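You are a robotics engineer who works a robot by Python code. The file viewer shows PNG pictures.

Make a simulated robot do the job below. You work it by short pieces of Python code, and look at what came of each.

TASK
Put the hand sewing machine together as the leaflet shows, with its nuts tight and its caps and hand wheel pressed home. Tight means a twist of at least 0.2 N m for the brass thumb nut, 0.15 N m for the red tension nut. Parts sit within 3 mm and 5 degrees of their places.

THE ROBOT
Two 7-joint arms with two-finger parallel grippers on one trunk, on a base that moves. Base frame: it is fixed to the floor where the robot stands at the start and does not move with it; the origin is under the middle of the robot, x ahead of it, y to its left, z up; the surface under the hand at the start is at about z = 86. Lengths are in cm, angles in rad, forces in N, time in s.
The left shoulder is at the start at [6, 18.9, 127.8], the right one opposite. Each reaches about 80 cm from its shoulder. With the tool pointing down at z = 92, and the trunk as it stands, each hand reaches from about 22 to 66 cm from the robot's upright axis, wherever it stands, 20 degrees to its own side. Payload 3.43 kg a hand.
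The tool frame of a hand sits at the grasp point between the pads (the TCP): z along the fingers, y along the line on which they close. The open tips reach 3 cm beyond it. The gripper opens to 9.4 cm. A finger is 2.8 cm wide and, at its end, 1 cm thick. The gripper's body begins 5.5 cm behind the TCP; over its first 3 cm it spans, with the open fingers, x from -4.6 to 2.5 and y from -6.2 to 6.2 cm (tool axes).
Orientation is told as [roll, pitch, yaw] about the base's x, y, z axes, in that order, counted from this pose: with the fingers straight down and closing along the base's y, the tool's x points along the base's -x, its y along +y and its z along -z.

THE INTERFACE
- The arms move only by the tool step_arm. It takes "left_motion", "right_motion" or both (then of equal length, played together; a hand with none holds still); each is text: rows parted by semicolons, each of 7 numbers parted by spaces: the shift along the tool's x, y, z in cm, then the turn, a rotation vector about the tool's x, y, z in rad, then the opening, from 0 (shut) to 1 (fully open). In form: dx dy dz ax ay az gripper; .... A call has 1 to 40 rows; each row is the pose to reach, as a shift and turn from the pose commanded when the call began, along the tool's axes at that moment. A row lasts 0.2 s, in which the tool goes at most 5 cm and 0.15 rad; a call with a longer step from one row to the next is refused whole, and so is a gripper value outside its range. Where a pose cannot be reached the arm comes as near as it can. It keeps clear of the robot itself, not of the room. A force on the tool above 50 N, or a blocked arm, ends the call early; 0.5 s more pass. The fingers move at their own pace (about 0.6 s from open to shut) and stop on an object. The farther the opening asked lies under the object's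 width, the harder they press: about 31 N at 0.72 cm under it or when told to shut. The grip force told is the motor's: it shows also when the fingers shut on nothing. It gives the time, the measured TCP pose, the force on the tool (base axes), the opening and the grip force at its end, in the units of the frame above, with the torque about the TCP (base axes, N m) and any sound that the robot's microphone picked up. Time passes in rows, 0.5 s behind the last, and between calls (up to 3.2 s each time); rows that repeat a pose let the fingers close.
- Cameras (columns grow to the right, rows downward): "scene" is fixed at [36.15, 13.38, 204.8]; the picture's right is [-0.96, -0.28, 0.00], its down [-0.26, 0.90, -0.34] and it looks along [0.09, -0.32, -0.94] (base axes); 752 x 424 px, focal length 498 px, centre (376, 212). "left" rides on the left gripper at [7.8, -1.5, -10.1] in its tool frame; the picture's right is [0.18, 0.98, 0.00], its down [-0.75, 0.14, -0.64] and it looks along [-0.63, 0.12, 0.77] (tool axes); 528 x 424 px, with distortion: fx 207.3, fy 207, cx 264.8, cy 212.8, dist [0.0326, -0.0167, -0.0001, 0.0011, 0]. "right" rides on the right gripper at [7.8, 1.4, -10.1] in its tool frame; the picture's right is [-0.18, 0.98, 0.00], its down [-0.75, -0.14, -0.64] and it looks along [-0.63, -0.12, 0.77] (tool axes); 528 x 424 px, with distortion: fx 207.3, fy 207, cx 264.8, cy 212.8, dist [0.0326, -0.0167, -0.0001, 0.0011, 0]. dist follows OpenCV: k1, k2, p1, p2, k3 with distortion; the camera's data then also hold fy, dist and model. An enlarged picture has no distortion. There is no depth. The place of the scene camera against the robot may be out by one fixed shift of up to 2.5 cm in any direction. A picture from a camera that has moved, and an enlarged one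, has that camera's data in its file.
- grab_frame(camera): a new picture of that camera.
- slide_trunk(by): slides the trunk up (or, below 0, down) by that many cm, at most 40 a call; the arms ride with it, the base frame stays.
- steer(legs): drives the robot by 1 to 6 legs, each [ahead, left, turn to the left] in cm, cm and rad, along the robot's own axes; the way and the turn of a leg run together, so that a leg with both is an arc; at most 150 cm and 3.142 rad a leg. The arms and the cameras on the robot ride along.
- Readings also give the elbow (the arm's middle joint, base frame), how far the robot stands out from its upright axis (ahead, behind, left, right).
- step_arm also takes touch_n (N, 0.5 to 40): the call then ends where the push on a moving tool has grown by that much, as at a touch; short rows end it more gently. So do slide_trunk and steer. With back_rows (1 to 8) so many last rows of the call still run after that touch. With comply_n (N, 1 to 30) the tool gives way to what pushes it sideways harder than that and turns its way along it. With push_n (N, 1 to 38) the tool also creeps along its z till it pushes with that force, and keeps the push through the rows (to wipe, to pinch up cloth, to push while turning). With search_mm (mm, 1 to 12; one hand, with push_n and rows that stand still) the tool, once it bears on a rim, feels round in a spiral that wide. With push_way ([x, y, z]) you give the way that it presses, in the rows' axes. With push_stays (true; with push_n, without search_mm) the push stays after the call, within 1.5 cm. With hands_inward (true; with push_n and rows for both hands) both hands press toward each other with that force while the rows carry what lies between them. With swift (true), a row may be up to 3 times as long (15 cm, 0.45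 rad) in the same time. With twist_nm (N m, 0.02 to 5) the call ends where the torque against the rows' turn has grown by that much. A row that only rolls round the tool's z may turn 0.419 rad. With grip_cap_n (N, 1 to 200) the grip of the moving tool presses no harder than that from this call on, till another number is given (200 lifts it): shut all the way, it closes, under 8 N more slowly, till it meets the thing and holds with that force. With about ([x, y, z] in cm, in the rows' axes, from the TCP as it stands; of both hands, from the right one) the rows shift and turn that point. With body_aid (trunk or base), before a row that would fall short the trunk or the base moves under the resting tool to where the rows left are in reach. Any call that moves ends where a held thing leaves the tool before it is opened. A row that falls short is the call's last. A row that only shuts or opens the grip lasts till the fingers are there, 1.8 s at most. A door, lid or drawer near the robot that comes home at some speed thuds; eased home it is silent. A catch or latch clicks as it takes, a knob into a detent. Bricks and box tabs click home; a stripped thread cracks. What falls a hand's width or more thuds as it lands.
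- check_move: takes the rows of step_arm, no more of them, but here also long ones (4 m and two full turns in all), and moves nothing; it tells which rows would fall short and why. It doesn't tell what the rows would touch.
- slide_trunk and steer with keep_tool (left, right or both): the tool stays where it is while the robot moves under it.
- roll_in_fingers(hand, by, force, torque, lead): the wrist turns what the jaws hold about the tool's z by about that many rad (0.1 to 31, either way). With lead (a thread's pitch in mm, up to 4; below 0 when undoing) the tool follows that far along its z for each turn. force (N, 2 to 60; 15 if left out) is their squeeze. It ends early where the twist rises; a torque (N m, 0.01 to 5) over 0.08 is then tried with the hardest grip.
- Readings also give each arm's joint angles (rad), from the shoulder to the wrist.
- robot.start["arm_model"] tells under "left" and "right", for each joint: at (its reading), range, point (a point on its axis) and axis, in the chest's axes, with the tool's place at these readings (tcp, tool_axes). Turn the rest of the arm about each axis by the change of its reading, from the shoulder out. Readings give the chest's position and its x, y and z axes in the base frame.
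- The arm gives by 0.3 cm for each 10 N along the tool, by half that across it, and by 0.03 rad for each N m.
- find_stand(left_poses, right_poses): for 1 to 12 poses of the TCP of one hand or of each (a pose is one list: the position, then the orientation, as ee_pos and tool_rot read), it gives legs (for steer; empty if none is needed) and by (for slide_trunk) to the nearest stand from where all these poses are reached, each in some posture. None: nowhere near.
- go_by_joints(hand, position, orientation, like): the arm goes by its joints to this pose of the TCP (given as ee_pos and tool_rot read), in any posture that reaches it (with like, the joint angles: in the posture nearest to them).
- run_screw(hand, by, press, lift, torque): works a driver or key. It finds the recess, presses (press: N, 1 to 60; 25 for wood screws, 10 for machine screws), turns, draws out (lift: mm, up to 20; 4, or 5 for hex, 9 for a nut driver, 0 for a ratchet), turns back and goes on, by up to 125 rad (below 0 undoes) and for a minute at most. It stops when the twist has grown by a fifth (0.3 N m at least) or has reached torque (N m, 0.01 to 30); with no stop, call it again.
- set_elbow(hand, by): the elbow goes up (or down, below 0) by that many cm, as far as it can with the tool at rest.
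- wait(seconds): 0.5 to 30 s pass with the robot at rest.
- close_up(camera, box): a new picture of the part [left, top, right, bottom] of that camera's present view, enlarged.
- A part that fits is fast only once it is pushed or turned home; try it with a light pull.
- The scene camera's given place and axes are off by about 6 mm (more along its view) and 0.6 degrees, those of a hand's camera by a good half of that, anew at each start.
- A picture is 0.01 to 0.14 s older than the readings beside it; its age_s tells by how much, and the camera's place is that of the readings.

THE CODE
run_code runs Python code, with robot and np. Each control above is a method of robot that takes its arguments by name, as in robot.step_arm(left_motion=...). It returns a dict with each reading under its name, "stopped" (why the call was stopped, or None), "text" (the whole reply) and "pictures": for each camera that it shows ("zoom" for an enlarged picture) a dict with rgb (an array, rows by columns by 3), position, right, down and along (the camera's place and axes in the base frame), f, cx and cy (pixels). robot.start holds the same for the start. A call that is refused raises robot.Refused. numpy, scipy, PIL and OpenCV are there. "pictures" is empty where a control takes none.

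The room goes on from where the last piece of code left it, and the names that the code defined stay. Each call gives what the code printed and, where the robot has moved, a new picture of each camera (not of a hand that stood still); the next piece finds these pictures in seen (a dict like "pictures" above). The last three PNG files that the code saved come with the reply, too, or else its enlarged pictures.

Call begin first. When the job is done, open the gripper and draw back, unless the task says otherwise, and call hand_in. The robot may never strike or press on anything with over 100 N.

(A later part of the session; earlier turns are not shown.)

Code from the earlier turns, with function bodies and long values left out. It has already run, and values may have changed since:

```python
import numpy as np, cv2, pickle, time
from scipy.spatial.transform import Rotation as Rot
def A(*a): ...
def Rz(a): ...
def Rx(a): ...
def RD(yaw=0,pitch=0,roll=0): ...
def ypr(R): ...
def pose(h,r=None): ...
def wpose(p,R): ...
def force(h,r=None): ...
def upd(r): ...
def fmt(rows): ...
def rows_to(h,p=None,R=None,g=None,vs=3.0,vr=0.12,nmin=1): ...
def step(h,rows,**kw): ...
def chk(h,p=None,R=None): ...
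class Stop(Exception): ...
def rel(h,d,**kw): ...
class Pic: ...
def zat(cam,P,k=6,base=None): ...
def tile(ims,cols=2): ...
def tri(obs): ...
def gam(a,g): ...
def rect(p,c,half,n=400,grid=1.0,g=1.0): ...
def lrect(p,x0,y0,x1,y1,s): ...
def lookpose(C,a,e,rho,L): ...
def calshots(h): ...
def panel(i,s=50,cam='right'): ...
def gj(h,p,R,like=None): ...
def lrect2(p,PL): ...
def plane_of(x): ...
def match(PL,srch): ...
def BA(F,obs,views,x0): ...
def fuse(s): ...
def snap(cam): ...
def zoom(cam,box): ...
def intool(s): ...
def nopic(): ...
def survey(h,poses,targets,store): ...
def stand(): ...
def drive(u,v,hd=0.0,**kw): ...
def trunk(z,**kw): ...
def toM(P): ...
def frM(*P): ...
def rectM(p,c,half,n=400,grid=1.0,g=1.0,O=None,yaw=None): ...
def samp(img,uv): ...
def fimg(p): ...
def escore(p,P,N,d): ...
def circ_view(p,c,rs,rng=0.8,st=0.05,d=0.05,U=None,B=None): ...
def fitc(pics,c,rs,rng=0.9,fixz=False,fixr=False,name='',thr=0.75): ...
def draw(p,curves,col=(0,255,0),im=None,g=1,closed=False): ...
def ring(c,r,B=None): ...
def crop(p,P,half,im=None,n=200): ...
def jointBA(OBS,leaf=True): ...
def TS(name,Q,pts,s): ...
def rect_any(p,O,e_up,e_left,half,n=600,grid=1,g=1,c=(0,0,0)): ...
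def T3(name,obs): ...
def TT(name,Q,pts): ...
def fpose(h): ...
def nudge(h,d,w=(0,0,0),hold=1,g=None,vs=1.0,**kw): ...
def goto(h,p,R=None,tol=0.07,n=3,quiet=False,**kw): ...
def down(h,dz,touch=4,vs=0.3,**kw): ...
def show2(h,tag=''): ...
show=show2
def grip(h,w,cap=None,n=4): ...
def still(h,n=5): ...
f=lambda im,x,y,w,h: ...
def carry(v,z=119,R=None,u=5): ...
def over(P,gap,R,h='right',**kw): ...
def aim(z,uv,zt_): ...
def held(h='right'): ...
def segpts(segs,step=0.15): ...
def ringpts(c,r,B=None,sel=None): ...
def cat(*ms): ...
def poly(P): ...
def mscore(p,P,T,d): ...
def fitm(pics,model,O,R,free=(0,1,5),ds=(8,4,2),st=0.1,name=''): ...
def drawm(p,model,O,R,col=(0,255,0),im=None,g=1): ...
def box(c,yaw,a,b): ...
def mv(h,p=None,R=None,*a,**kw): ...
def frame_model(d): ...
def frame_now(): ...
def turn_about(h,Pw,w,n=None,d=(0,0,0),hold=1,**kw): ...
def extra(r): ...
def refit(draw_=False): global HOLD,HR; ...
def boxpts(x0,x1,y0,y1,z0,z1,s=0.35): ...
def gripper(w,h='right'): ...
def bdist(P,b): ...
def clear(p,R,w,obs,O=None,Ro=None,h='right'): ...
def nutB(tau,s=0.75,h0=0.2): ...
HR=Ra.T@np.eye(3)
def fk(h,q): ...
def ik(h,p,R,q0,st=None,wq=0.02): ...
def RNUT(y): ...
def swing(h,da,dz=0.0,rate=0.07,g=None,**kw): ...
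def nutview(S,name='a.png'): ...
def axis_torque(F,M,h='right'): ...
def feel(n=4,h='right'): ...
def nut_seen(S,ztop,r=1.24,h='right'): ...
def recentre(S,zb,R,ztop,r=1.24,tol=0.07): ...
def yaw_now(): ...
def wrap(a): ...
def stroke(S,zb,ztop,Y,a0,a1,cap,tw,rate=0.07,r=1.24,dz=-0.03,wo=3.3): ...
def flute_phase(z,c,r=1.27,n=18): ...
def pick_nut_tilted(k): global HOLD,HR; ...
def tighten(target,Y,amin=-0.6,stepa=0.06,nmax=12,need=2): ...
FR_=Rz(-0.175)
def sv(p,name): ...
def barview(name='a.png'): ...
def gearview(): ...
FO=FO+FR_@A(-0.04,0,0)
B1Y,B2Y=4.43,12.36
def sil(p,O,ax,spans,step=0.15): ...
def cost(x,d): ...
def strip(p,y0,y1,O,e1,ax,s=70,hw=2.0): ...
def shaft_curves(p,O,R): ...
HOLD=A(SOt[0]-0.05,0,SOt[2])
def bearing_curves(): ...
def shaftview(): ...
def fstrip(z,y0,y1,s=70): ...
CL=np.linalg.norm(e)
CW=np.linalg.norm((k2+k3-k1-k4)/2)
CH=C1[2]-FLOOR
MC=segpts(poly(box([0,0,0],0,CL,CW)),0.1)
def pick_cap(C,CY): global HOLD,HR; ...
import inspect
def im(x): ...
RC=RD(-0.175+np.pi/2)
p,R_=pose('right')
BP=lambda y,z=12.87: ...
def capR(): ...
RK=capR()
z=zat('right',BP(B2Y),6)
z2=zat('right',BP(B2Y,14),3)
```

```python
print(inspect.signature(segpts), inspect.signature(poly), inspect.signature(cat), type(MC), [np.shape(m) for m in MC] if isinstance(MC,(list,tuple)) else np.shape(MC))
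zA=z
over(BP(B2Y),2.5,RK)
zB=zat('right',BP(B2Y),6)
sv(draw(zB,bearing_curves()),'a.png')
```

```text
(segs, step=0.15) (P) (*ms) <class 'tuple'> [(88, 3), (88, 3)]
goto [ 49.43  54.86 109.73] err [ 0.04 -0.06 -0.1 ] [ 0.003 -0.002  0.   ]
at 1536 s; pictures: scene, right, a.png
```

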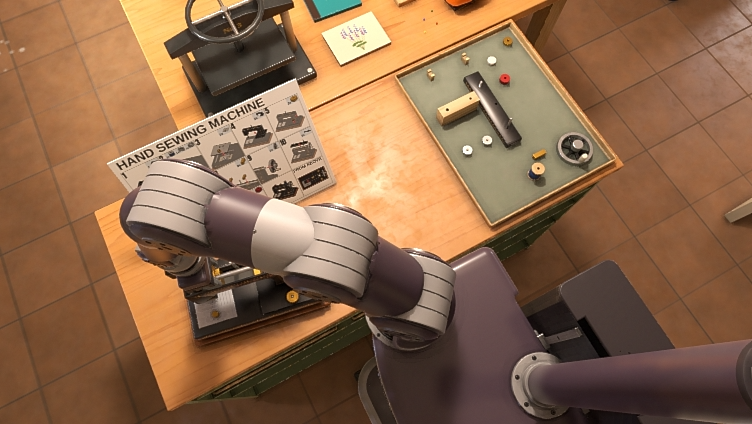

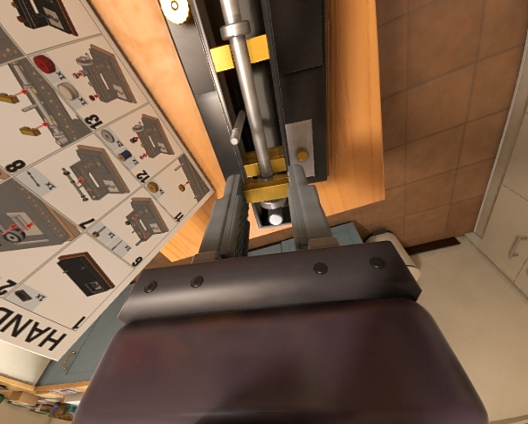

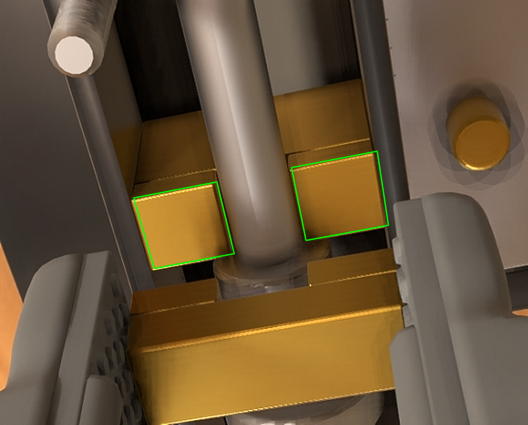

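```python
B2=FO+FR_@A(0.02,B2Y+0.02,12.87)
over(B2,1.2,RK,tol=0.05,vs=0.5)
z1=zat('right',B2,6)
over(B2,0.7,RK,tol=0.05,vs=0.3)
st=down('right',1.0,touch=5,vs=0.06); print(st, held(), held()-B2); feel()
z2=zat('right',B2,6)
sv(tile([draw(z1,bearing_curves()),draw(z2,bearing_curves())]),'a.png')
```

```text
goto [ 49.5   54.87 108.4 ] err [-0.02 -0.06 -0.07] [-0.007  0.002  0.002]
goto [ 49.49  54.87 107.89] err [-0.   -0.05 -0.06] [ 0.003  0.008 -0.008]
   > stopped in row 17 (right hand): touch
 R [ 49.53  54.86 107.15] ypr [ 1.388  0.006 -0.001] w 3.3 gf 31.3 F [0.2 0.9 2.4] M [0.03 0.   0.  ] STOPPED
held point [ 49.52  54.8  103.89]
held point [ 49.52  54.8  103.89]
True [ 49.521  54.796 103.888] [0.066 0.052 0.018]
   F [0.4 0.2 1.6] Tz 0.030
at 1546 s; pictures: scene, right, a.png
```

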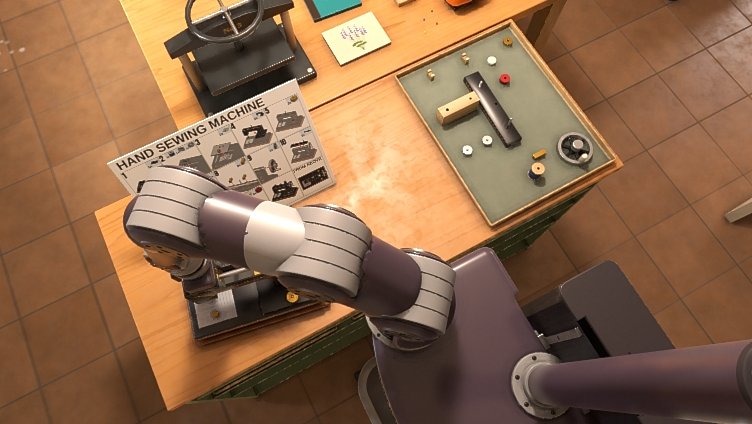

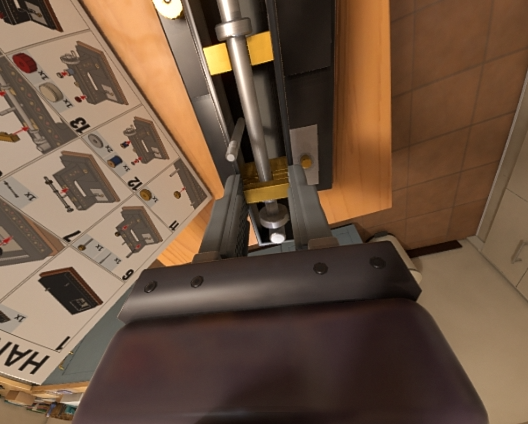

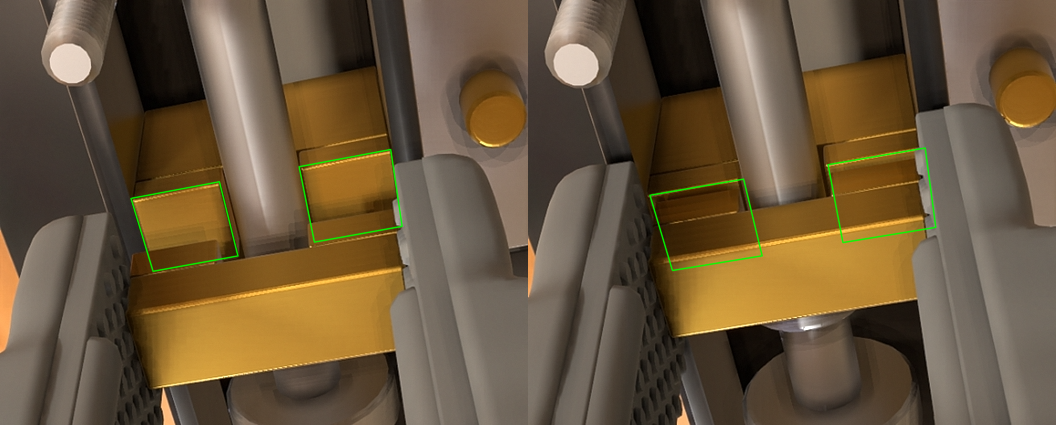

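```python
def press(n=8,dz=0.1,fmax=20,h='right'):
    for i in range(n):
        r=nudge(h,[0,0,-dz],vs=0.05,hold=2); F,M=force(h); p_=pose(h)[0]
        snd=[l for l in r['text'].split('\n') if 'sound' in l.lower() or 'click' in l.lower() or 'hear' in l.lower()]
        print('  z %.2f'%p_[2],p_[:2].round(2),'F',F.round(1),'M',M.round(2),'w',r[h+'_gripper_width'],snd)
        if F[2]>fmax or r['stopped']: break
    return r
r=press(10,0.1,18); print(r['text'])
z3=zat('right',B2,6); sv(tile([z2.rgb,z3.rgb]),'a.png')
```

```text
z 107.15 [49.52 54.85] F [-0.   0.6  2.5] M [0.01 0.04 0.03] w 3.3 []
  z 107.14 [49.53 54.86] F [-0.4 -1.7  4.2] M [-0.03  0.08 -0.02] w 3.3 []
  z 107.14 [49.54 54.87] F [-0.5 -1.3  6.5] M [ 0.01  0.09 -0.02] w 3.3 []
   > heard: snap
  z 107.08 [49.56 54.84] F [ 0.6 -3.9  9.8] M [0.01 0.13 0.02] w 3.3 ['heard: snap']
  z 107.07 [49.55 54.84] F [ 2.2 -4.5 12. ] M [-0.01  0.12  0.05] w 3.3 []
  z 107.07 [49.55 54.84] F [ 0.4 -5.4 16.2] M [-0.09  0.1   0.05] w 3.3 []
  z 107.07 [49.55 54.84] F [ 1.  -5.4 16.6] M [-0.1   0.03  0.03] w 3.3 []
  z 107.07 [49.54 54.84] F [ 1.  -5.4 19.1] M [-0.09  0.05  0.05] w 3.3 []
time_s: 1554.1
left_ee_pos: [31.79, 45.26, 129.57]
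left_tool_rot: [0.0, -0.001, 0.777]
left_ft_force: [0.1, -0.2, -0.9]
left_mean force: [0.25, 0.13, 0.44]
left_moment: [-0.03, 0.01, -0.04]
left_gripper_width: 9.41
left_grip_force: 0.1
left_joint angles: [-0.122, 0.028, 0.25, 2.14, 0.003, 0.726, 0.133]
left_elbow: [15.88, 33.1, 167.91]
right_ee_pos: [73.86, 2.67, 107.07]
right_tool_rot: [-0.003, 0.005, 0.589]
right_ft_force: [-3.2, -4.5, 19.1]
right_mean force: [-3.23, -4.3, 18.54]
right_moment: [-0.03, 0.1, 0.05]
right_gripper_width: 3.3
right_grip_force: 31.1
right_joint angles: [0.721, 0.752, 0.435, 1.635, -0.012, 0.325, -0.529]
right_elbow: [62.05, 2.15, 151.95]
right joints allow a turn about the tool's z of: [3.491, -2.443]
trunk travel left (down, up): [-95.0, 4.0]
robot x, y, heading: [17.66, 10.44, 0.765]
stands out: [40.3, 24.3, 26.4, 49.6]
chest position: [17.84, 10.36, 137.75]
chest axes: [[0.72, 0.694, 0.001], [-0.694, 0.72, -0.0005], [-0.0011, -0.0003, 1.0]]
stops so far: 1, the hardest at 65 N
at 1554 s; pictures: scene, a.png
```

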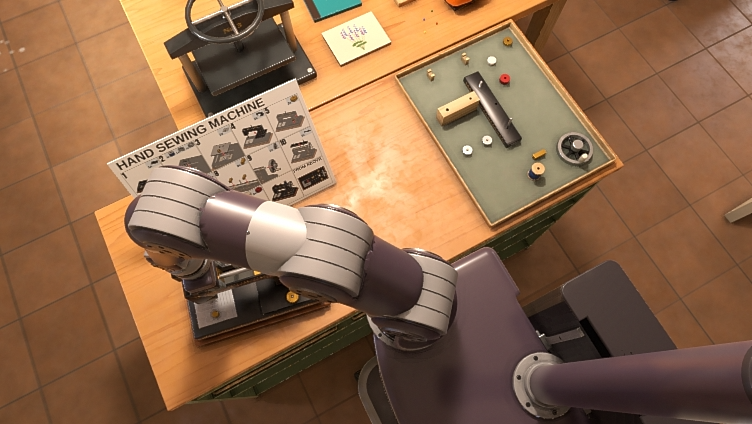

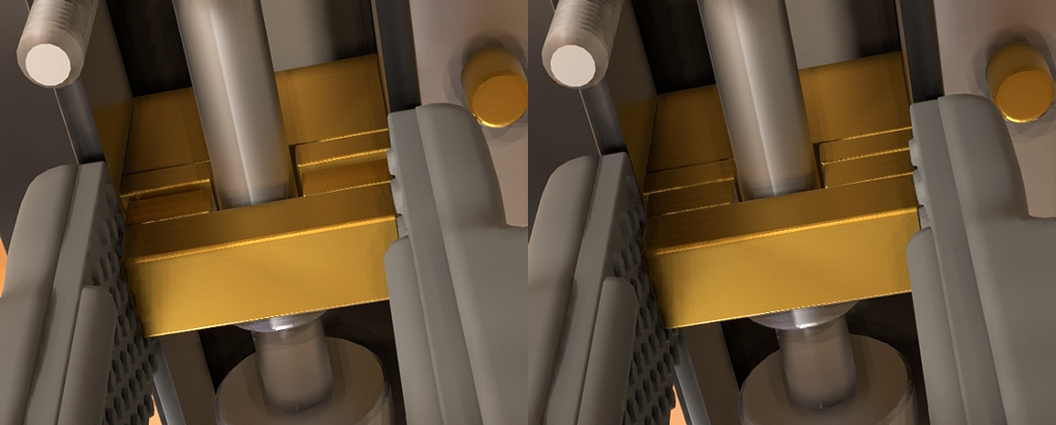

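```python
def unload(pull=2.5,h='right',n=14):
    for i in range(n):
        F,M=force(h)
        dz=0.3 if F[2]>12 else 0.1
        r=nudge(h,[0,0,dz],vs=0.1,hold=2); F,M=force(h); p_=pose(h)[0]
        print('  z %.2f'%p_[2],'F',F.round(1))
        if F[2]<-pull: break
unload(2.5)
nudge('right',[0,0,-0.1],vs=0.1)
grip('right',4.6); nudge('right',[0,0,5],vs=0.6)
z=zat('right',B2,6); sv(draw(z,[B2+A(0,0,-0.05)+box([0,0,CH],0,CL,CW)@FR_.T]),'a.png')
```

```text
z 107.07 F [ 0.6 -4.5 11.4]
  z 107.07 F [-1.2 -3.1  9.8]
  z 107.07 F [-0.  -4.2  6.2]
  z 107.07 F [ 1.1 -5.1  6.2]
  z 107.07 F [ 1.5 -4.   4.3]
  z 107.07 F [ 1.  -4.6  1.9]
  z 107.07 F [ 2.  -3.3 -0.4]
  z 107.07 F [ 1.4 -4.4 -3.1]
grip R [ 49.54  54.8  107.12] ypr [ 1.388  0.006 -0.   ] w 4.65 gf 0.0 F [-0.2  0.2  0.3] M [-0.02 -0.02 -0.01]
at 1565 s; pictures: scene, right, a.png
```

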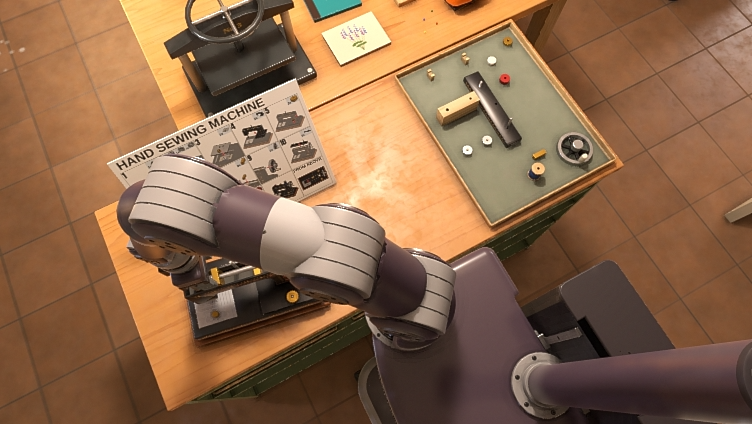

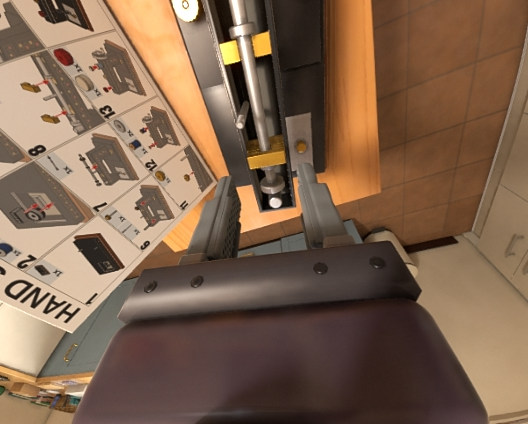

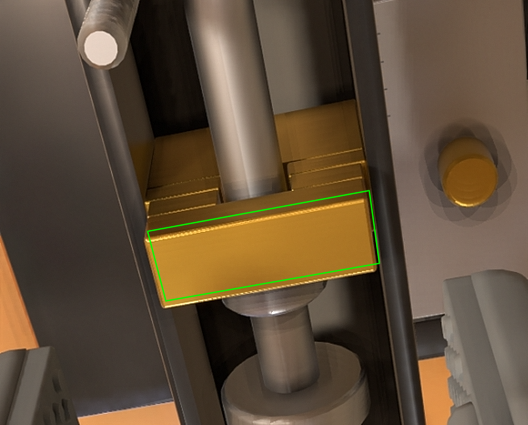

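```python
carry(-55,R=RC); trunk(130); print(stand()); show('right')
C2=A(46.5,-27.5,87.82)
mv('right',A(50,-27,101),RD(0.0+0.6)); mv('right',A(49,-27.5,99),RD(0.0),hold=2)
z=zat('right',C2,4); sv(z,'a.png')
```

```text
stand [  5.  -55.7 137.8] 1.567 
trunk 130.1 
(array([  5.073, -55.404, 130.08 ]), np.float64(1.5670126822262849))
 R [ 53.87 -29.64 111.07] ypr [ 1.395 -0.002  0.01 ] w 4.65 gf 0.0 F [-0.7 -0.3  0.1] M [ 0.02 -0.01 -0.04] 
 R [ 49.97 -26.89 101.01] ypr [ 0.603 -0.001 -0.001] w 4.65 gf 0.1 F [-0.5 -0.2 -0.5] M [-0.02 -0.01  0.04] 
 R [ 48.92 -27.62  98.89] ypr [-0.006  0.002  0.   ] w 4.65 gf 0.1 F [ 0.2 -0.1  0.6] M [ 0.03 -0.04  0.02]
at 1577 s; pictures: scene, right, left, a.png
```

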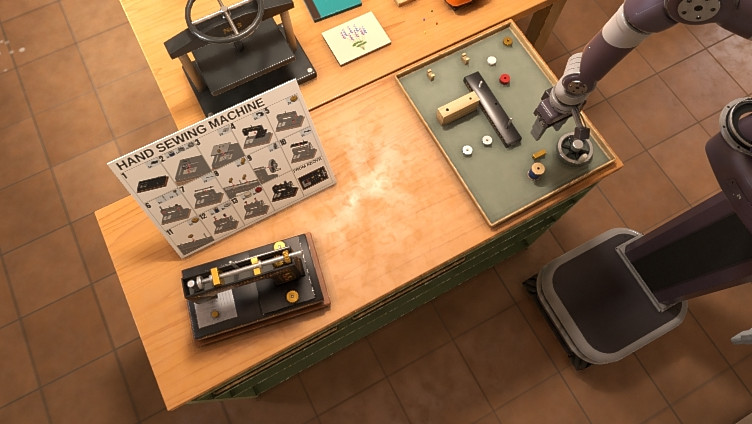

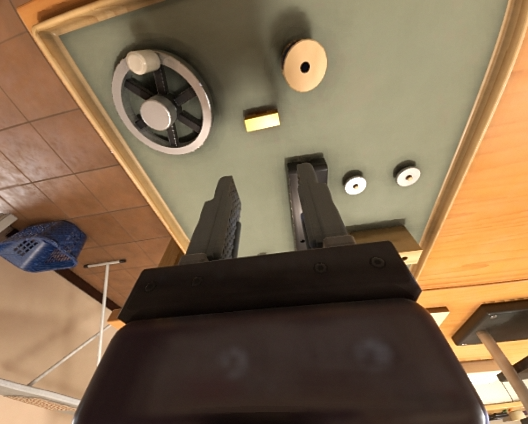

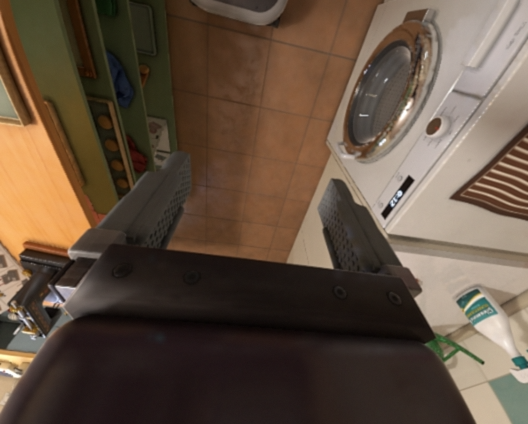

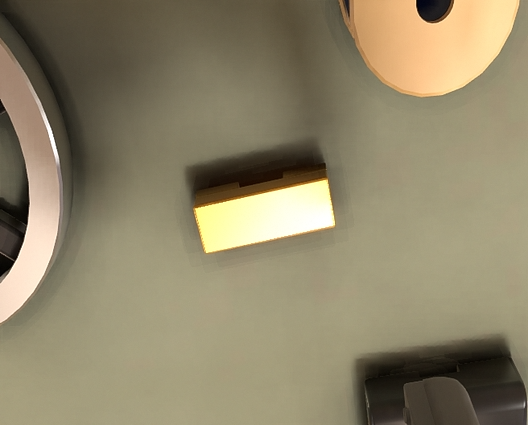

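```python
pts=[z.onz(q,87.82) for q in [(194,208),(327,178),(335,226),(206,253)]] if False else None
try:
    P4=[z.onz(*q,87.82) for q in [(194,208),(327,178),(335,226),(206,253)]]
except Exception as e:
    print(e); P4=[z.onz(q,87.82) for q in [(194,208),(327,178),(335,226),(206,253)]]
P4=np.array(P4); print(P4); C2=P4.mean(0); d=(P4[0]+P4[3]-P4[1]-P4[2]); CY2=np.arctan2(d[1],d[0]); print(C2,CY2)
o,r_=fitm([z],MC,C2,Rz(CY2),ds=(6,3,2)); print(o,np.arctan2(r_[1,0],r_[0,0]))
sv(drawm(z,MC,o,r_),'b.png')
```

```text
[[ 46.127 -29.237  87.82 ]
 [ 46.067 -25.908  87.82 ]
 [ 47.209 -25.88   87.82 ]
 [ 47.244 -29.21   87.82 ]]
[ 46.662 -27.559  87.82 ] -1.556542091113529
 O [ 46.66 -27.57  87.82] turn [ 0.  0. -0.] score 0.72
[ 46.657 -27.571  87.82 ] -1.5568822509072378
at 1577 s; pictures: b.png
```

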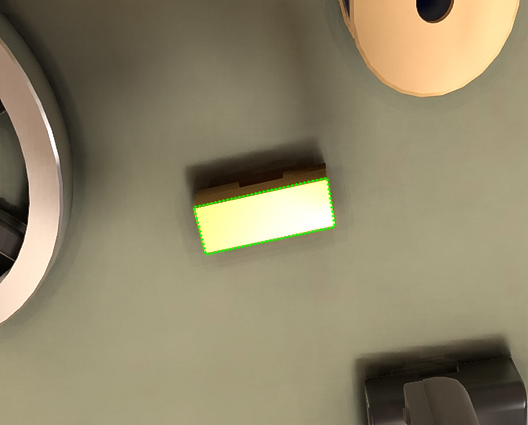

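```python
pick_cap(o,-1.557); print(HOLD,HR)
```

```text
goto [ 46.59 -27.73  92.  ] err [ 0.07  0.16 -0.08] [ 0.002 -0.002 -0.004]
 O [ 46.61 -27.55  87.82] turn [ 0.     0.    -0.007] score 0.62
goto [ 46.64 -27.42  89.86] err [-0.03 -0.13 -0.14] [ 0.002 -0.005 -0.001]
 O [ 46.66 -27.46  87.82] turn [ 0.     0.    -0.003] score 0.58
[-0.031 -0.031  2.038]
grip R [ 46.66 -27.46  89.77] ypr [ 0.008  0.005 -0.001] w 3.33 gf 30.8 F [ 0.4 -0.6  0.3] M [-0.04  0.01 -0.01] 
 R [ 46.63 -27.33  92.75] ypr [ 0.008  0.004 -0.001] w 3.33 gf 31.0 F [-0.6  0.6 -0.6] M [-0.01 -0.04  0.01] 
 O [-0.08  0.    2.04] turn [0.    0.    0.011] score 0.41
[-0.078  0.     3.41 ] [[ 0.015 -1.     0.005]
 [-1.    -0.015 -0.001]
 [ 0.002 -0.005 -1.   ]]
at 1587 s; pictures: scene, right, a.png
```

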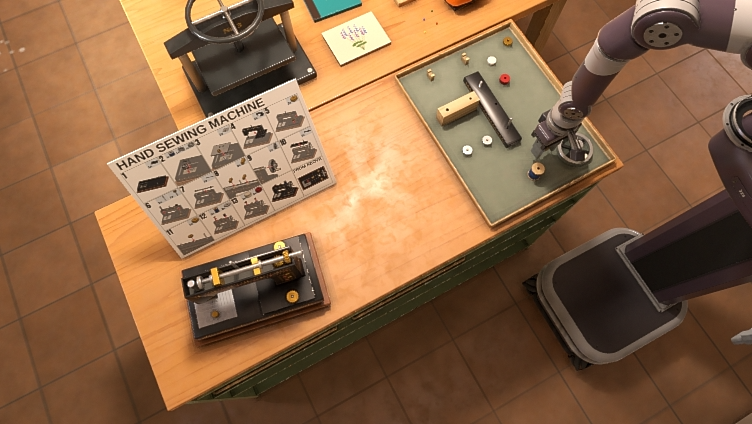

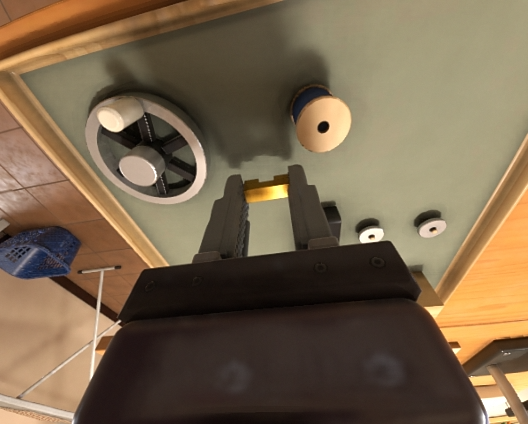

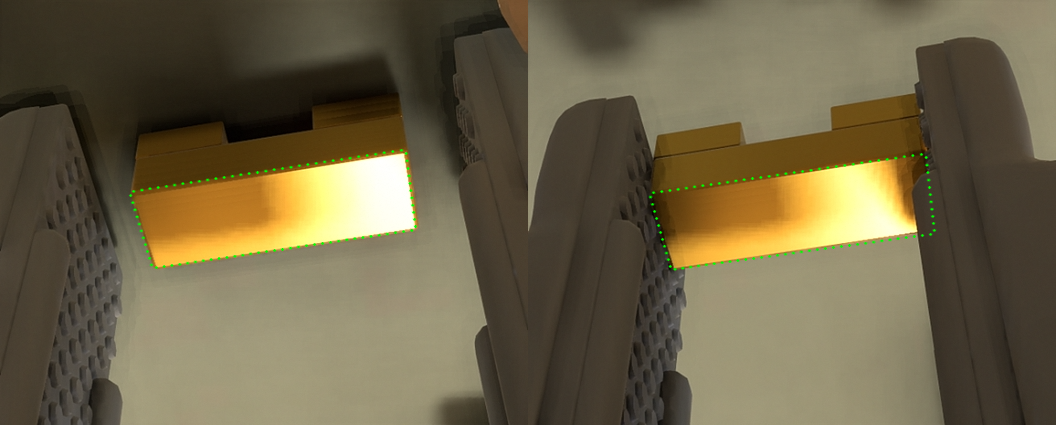

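```python
HOLD=A(-0.02,0,3.32); HR=np.array([[0,-1,0],[-1,0,0],[0,0,-1.]])
p,R_=pose('right')
mv('right',A(p[0],p[1],101),R_); mv('right',A(52,-29,108),RC); trunk(138)
carry(18,R=RC); print(stand())
RK=capR(); print(ypr(RK))
over(BP(B1Y),5,RK)
zA=zat('right',BP(B1Y),6)
over(BP(B1Y),2.5,RK)
zB=zat('right',BP(B1Y),6)
sv(tile([draw(zA,bearing_curves()),draw(zB,bearing_curves())]),'a.png')
```

```text
R [ 46.59 -27.46 101.19] ypr [ 0.008  0.002 -0.   ] w 3.33 gf 31.0 F [ 0.1  0.3 -0.3] M [-0.04  0.01  0.  ] 
 R [ 51.95 -28.91 107.9 ] ypr [ 1.396 -0.002 -0.003] w 3.33 gf 31.1 F [ 0.4 -0.6  0.4] M [ 0.   -0.01  0.  ] 
trunk 138.0 
stand [  5.1  18.4 137.9] 1.563 
(array([  5.141,  18.441, 137.92 ]), np.float64(1.5626266015770434))
[1.396 0.    0.   ]
goto [ 48.02  46.91 112.2 ] err [ 0.03 -0.01 -0.01] [-0.004  0.004 -0.006]
goto [ 48.1   46.91 109.7 ] err [-0.05 -0.01 -0.01] [ 0.003 -0.003  0.003]
at 1603 s; pictures: scene, right, left, a.png
```

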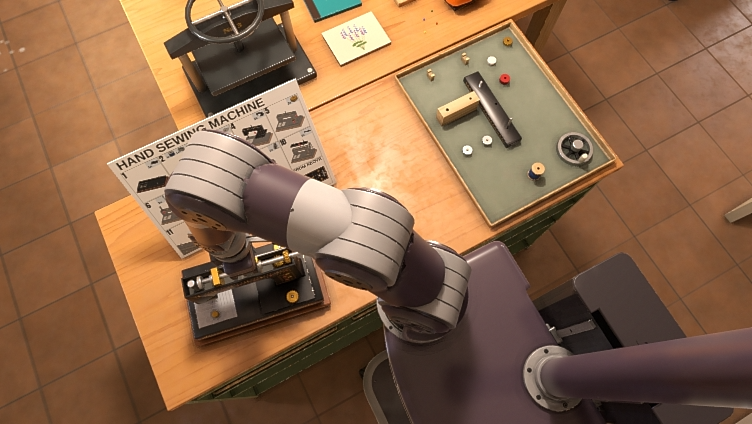

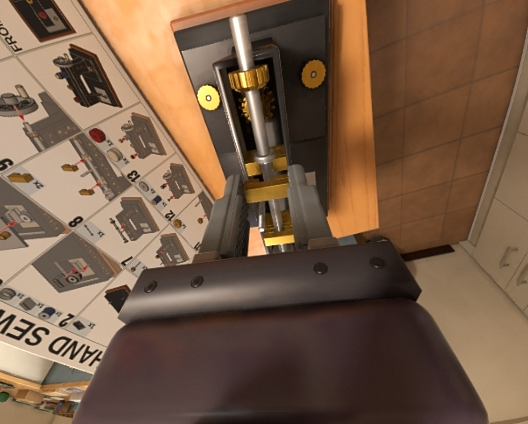

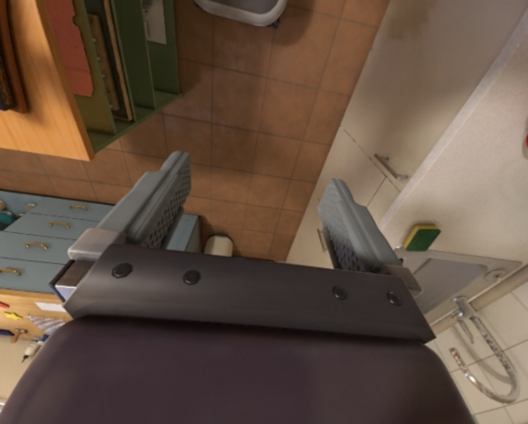

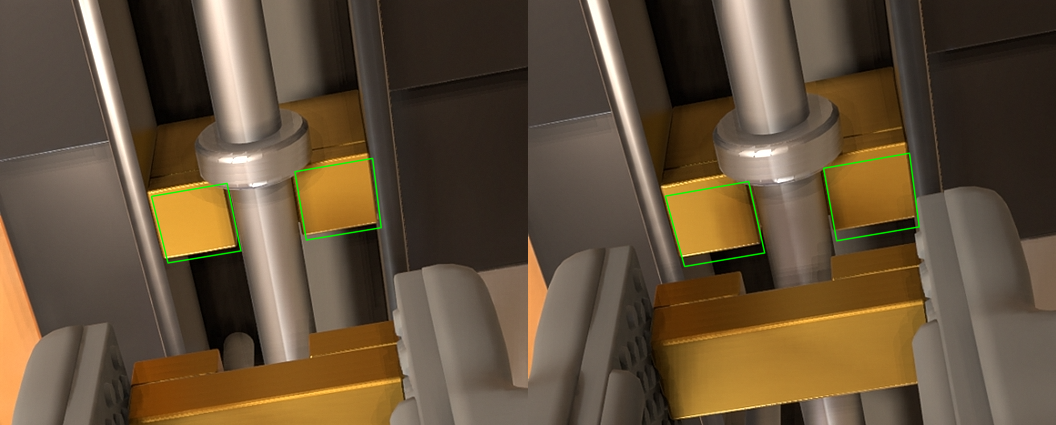

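```python
MB=cat(*[segpts(poly(box([sx*1.15,0,0],0,1.22,1.17))) for sx in(1,-1)]) if False else None
try:
    MB=cat(*[segpts(poly(box([sx*1.15,0,0],0,1.22,1.17)),0.1) for sx in(1,-1)])
    o,r_=fitm([zA,zB],MB,BP(B1Y-0.1,12.85)+FR_@A(0.06,0,0),FR_,free=(0,1),ds=(4,2)); print(FR_.T@(o-FO))
    B1=A(o[0],o[1],103.87)+FR_@A(0,0.03,0)
except Exception as e:
    print('fit failed',e); raise
over(B1,1.2,RK,tol=0.05,vs=0.5)
z1=zat('right',B1,6)
sv(tile([drawm(zB,MB,o,r_),drawm(z1,MB,o,r_)]),'a.png')
```

```text
O [ 48.09  46.82 103.85] turn [0. 0. 0.] score 0.52
[ 0.052  4.336 12.85 ]
goto [ 48.07  46.76 108.4 ] err [ 0.02  0.07 -0.01] [-0.006  0.002 -0.005]
at 1606 s; pictures: scene, right, a.png
```

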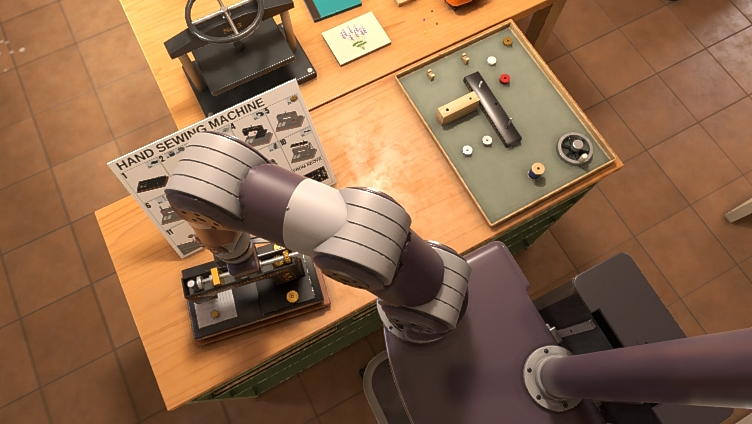

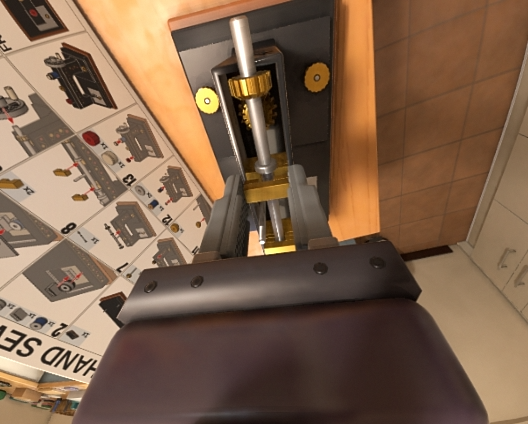

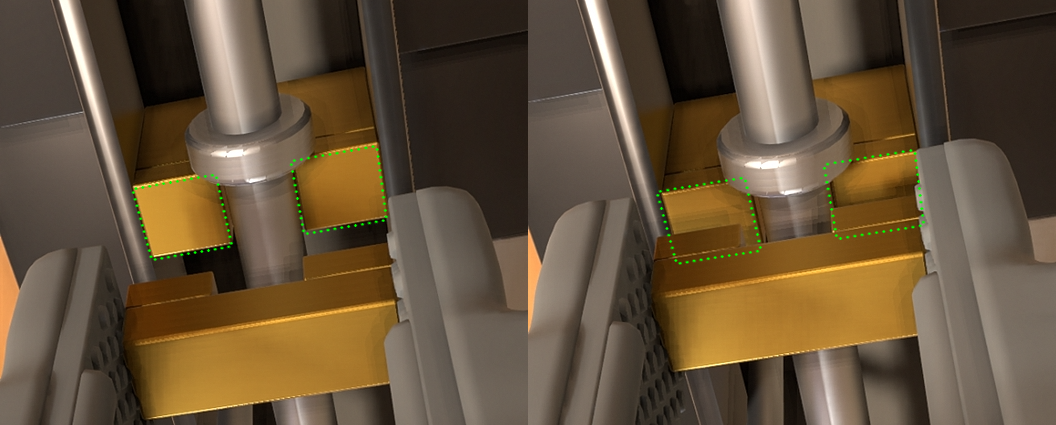

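```python
over(B1+FR_@A(0,0.05,0),0.95,RK,tol=0.05,vs=0.3); held()
st=down('right',1.2,touch=5,vs=0.06); print(st, held()-B1); feel()
z2=zat('right',B1,6)
sv(tile([z2.rgb,drawm(z2,MB,o,r_)]),'a.png')
```

```text
goto [ 48.06  46.81 107.99] err [0.03 0.06 0.15] [ 0.005 -0.004  0.001]
held point [ 48.05  46.82 104.67]
   > stopped in row 16 (right hand): touch
 R [ 48.    46.85 107.19] ypr [1.394 0.005 0.001] w 3.33 gf 30.8 F [0.1 0.4 1.1] M [ 0.04 -0.01 -0.01] STOPPED
held point [ 48.09  46.83 103.85]
True [ 0.    -0.017 -0.025]
   F [-0.4  0.5  1.7] Tz 0.020
at 1612 s; pictures: scene, right, a.png
```

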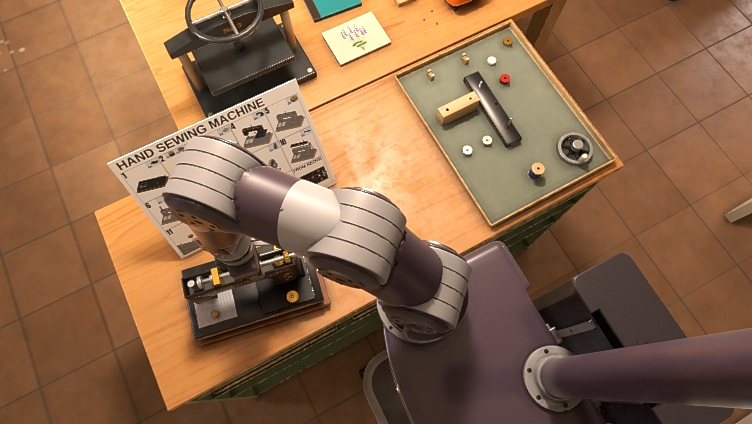

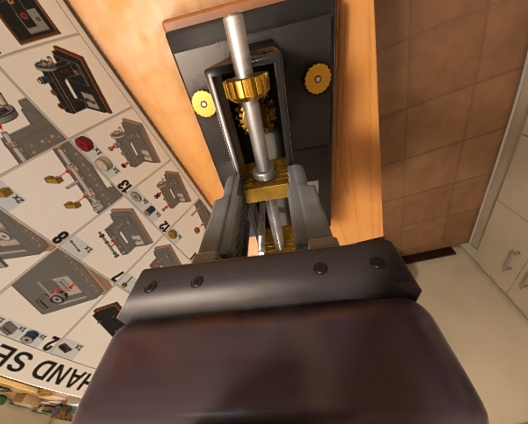

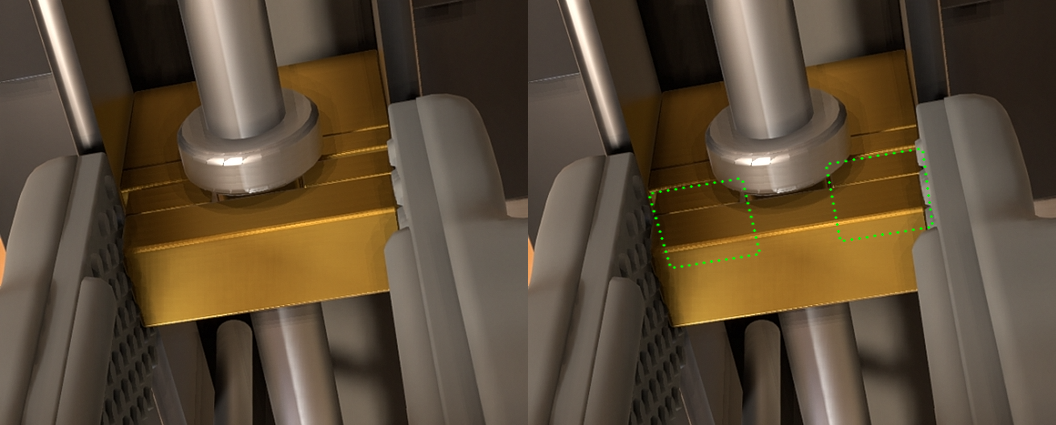

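```python
r=press(10,0.1,15)
z3=zat('right',B1,6); sv(tile([z2.rgb,z3.rgb]),'a.png')
```

```text
z 107.19 [48.   46.84] F [-0.5  1.2  0.7] M [-0.01 -0.02 -0.01] w 3.33 []
  z 107.18 [48.01 46.84] F [-0.5  0.2  4. ] M [-0.02 -0.05 -0.07] w 3.33 []
  z 107.18 [48.01 46.85] F [-0.8 -1.4  5.6] M [-0.04 -0.09 -0.01] w 3.33 []
   > heard: snap
  z 107.19 [48.01 46.8 ] F [ 1.4 -1.8 12. ] M [-0.08 -0.06  0.01] w 3.33 ['heard: snap']
  z 107.19 [48.01 46.8 ] F [ 0.4 -2.8 11.7] M [-0.13 -0.11  0.02] w 3.33 []
  z 107.19 [48.01 46.8 ] F [ 0.2 -2.5 16.9] M [-0.11 -0.04 -0.02] w 3.33 []
at 1618 s; pictures: scene, a.png
```

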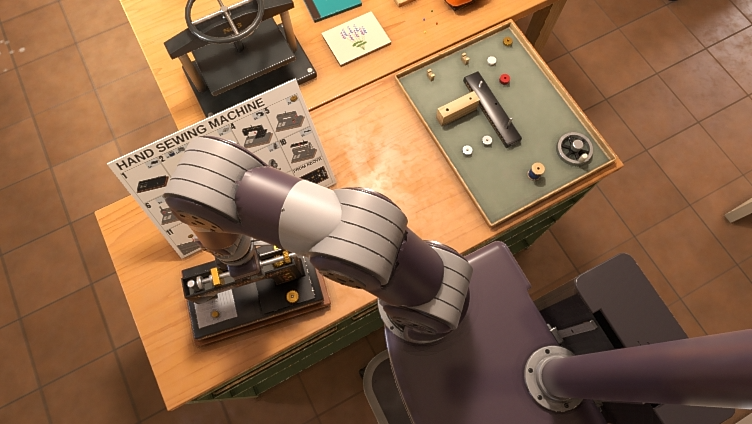

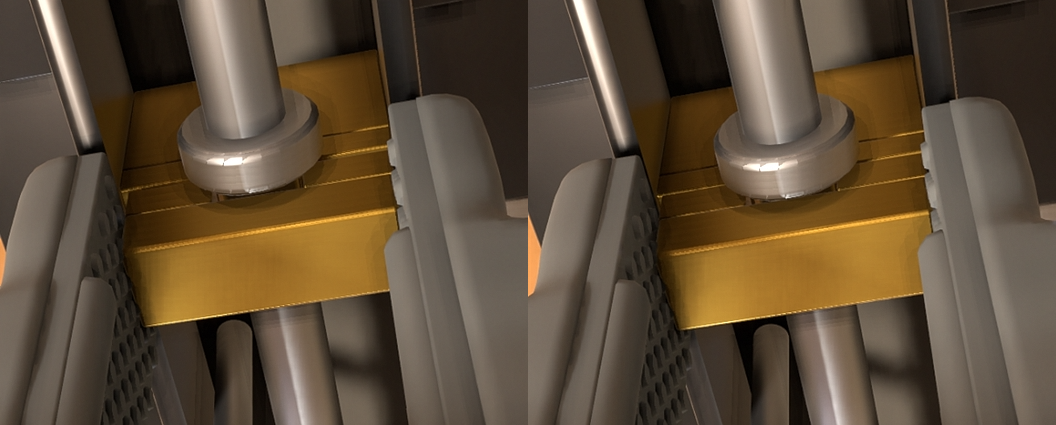

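```python
unload(2.5)
nudge('right',[0,0,-0.1],vs=0.1)
grip('right',4.6); nudge('right',[0,0,6],vs=0.6)
z=zat('right',B1,6); sv(z,'a.png')
SE=FO+FR_@A(0,-5.35,12.85); print(SE)
SV={}
def mp(x,y,z): return FO+FR_@A(x,y,z)
poses=[(mp(0,1,20),RD(-0.175+np.pi/2)),(mp(0,-6,21),RD(-0.175+np.pi/2)),(mp(-1,-8,20),RD(-0.175+np.pi/4)),(mp(0,-6,20.5),RD(-0.175))]
for p_,R_ in poses: print(chk('right',p_,R_))
survey('right',poses,{'se':(SE,6)},SV); print(len(SV['se']))
sv(tile([draw(q,[ring(SE,0.5,B=np.array([FR_[:,0],FR_[:,2]])) ]) if False else q.rgb for q in SV['se']]),'b.png')
```

```text
z 107.19 F [ 1.6 -2.4  9. ]
  z 107.19 F [ 1.  -2.7  6.3]
  z 107.19 F [ 0.5 -2.   4.7]
  z 107.19 F [ 1.4 -2.3  1.5]
  z 107.19 F [ 1.5 -2.6 -4.8]
grip R [ 47.98  46.87 107.17] ypr [ 1.397 -0.002  0.007] w 4.64 gf 0.0 F [0.1 0.3 0.6] M [0.03 0.   0.02] 
[ 46.349  37.289 103.85 ]
every row is in reach
every row is in reach
every row is in reach
every row is in reach
4
at 1634 s; pictures: scene, right, a.png, b.png
```

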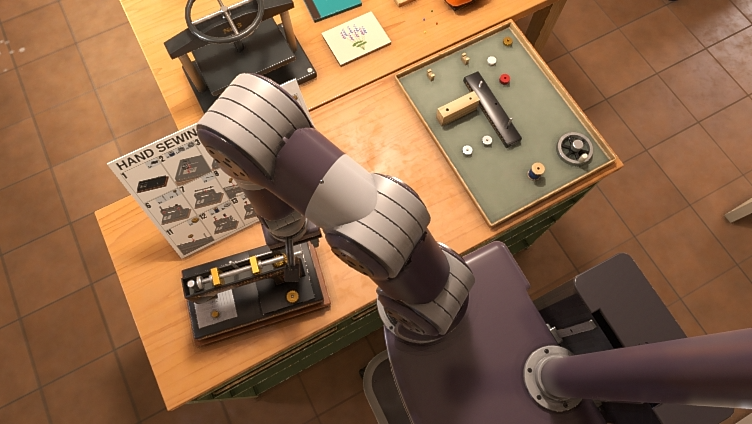

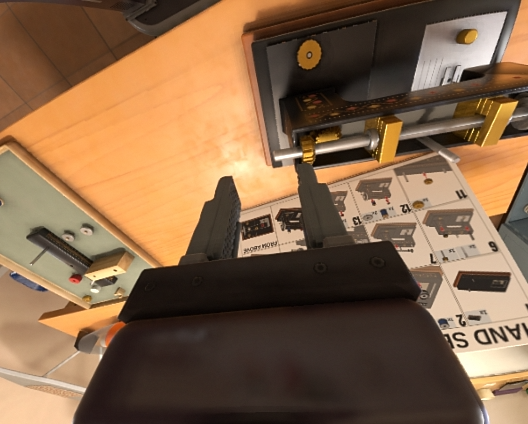

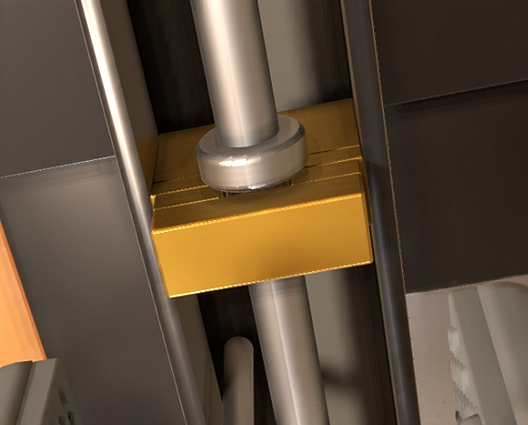

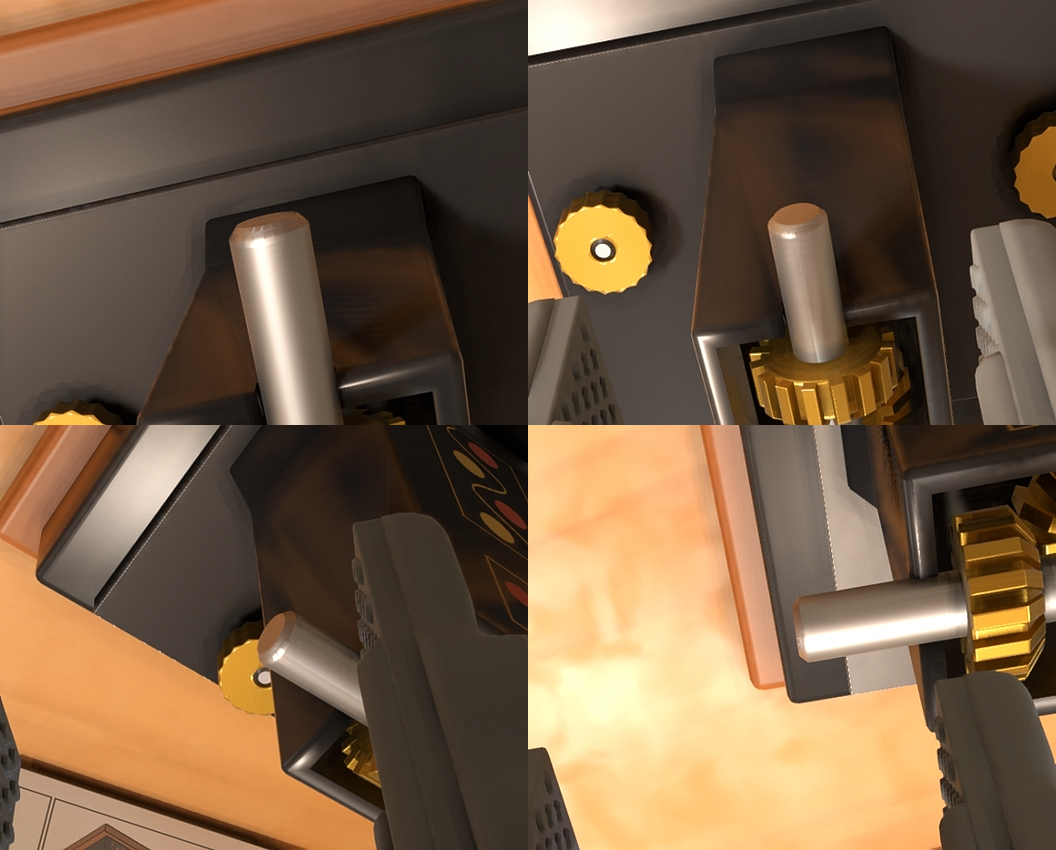

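```python
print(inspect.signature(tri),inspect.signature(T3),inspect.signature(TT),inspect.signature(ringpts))
def tri_(obs):
    Aa=np.zeros((3,3)); b=np.zeros(3); L=[]
    for p_,q in obs:
        P1=p_.onz(*q,90.0) if False else None
        rr=p_.ray(*q) if True else None
        L.append(rr)
    return L
try: print(SV['se'][0].ray(271,219))
except Exception as e: print('e',e); print(SV['se'][0].ray((271,219)))
print([a for a in dir(SV['se'][0]) if not a.startswith('_')])
```

```text
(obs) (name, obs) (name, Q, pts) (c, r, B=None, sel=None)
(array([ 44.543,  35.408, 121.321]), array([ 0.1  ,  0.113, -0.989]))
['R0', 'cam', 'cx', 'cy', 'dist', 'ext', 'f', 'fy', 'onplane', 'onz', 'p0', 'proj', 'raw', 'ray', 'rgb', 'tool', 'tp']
at 1634 s; pictures: none, as the robot has not moved
```

```python
def tri2(obs):
    Aa=np.zeros((3,3)); b=np.zeros(3)
    for p_,q in obs:
        c,d=p_.ray(*q); d=d/np.linalg.norm(d); Pm=np.eye(3)-np.outer(d,d); Aa+=Pm; b+=Pm@c
    X=np.linalg.solve(Aa,b); res=[np.round(np.array(p_.proj(X))-q,1) for p_,q in obs]
    return X,res
S_=SV['se']
X,res=tri2([(S_[0],(271,219)),(S_[1],(269,213)),(S_[2],(271,216)),(S_[3],(271,206))]); print(X,FR_.T@(X-FO),res)
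def circ3(c,r,e1,e2,n=48):
    t=np.linspace(0,2*np.pi,n+1); return A(c)+r*(np.outer(np.cos(t),e1)+np.outer(np.sin(t),e2))
def shaftc(X,Rm=FR_):
    ex,ey,ez=Rm.T
    return [circ3(X,0.37,ex,ez),circ3(X+0.13*ey,0.5,ex,ez),circ3(X+1.9*ey,0.5,ex,ez)]
big=lambda a,k=2: cv2.resize(a,None,fx=k,fy=k,interpolation=cv2.INTER_CUBIC)
sv(tile([draw(q,shaftc(X)) for q in S_]),'a.png')
```

```text
[ 46.317  37.406 103.85 ] [-0.052 -5.24  12.85 ] [array([-1.3,  0.1]), array([-0.1,  4.1]), array([-0.5, -4.2]), array([-0.8,  1.3])]
at 1634 s; pictures: a.png
```

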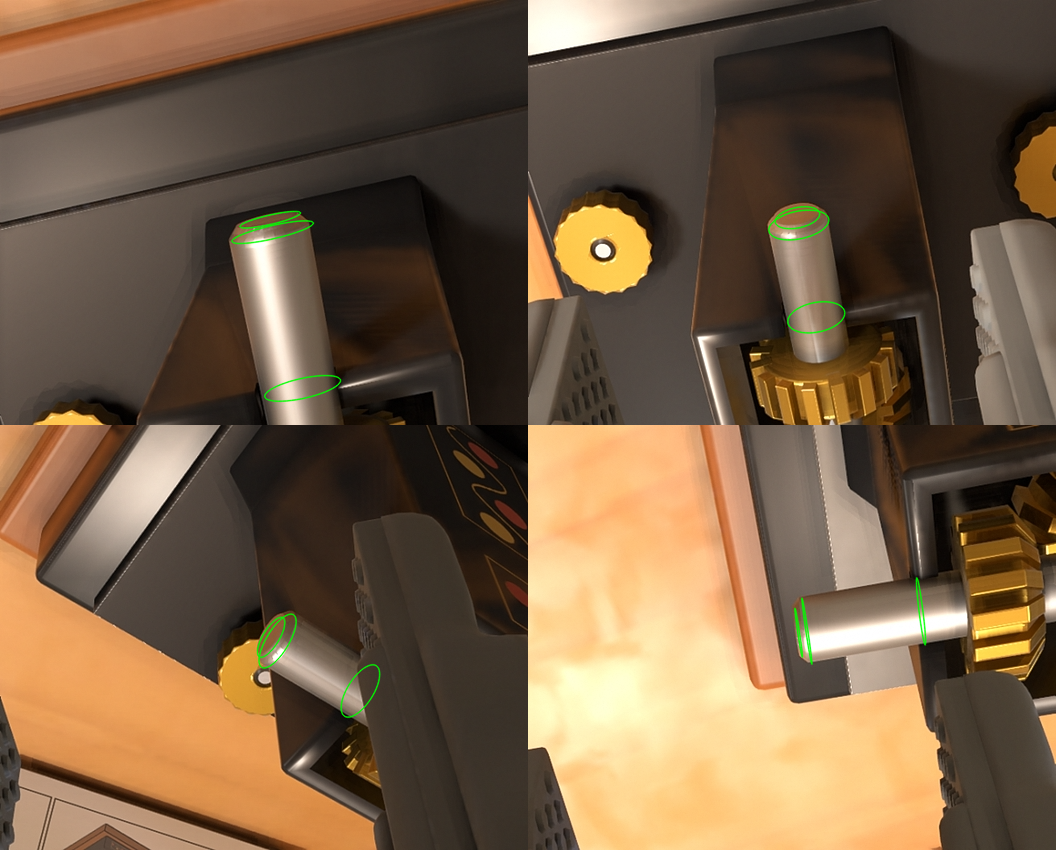

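```python
SE=X.copy()
carry(-62,R=RD(0.6)); trunk(131); print(stand()); show('right')
WC=A(43.7,-36.5,89.5); WV={}
poses=[(A(49,-36.5,101),RD(0.0)),(A(45,-36.5,99),RD(0.0)),(A(45,-35,99),RD(0.8)),(A(44,-35,99),RD(1.57)),(A(46,-38,99),RD(0.4)),(A(45,-38,99),RD(-0.8))]
for p_,R_ in poses: print(chk('right',p_,R_)[:100])
```

```text
stand [  4.9 -62.5 137.9] 1.561 
trunk 130.9 
(array([  5.021, -62.477, 130.94 ]), np.float64(1.561212754222063))
 R [ 53.91 -36.52 112.28] ypr [0.599 0.    0.001] w 4.64 gf 0.0 F [ 0.3  0.9 -0.3] M [-0.02  0.01 -0.03] 
every row is in reach
every row is in reach
every row is in reach
every row is in reach
every row is in reach
every row is in reach
at 1643 s; pictures: scene, right, left
```

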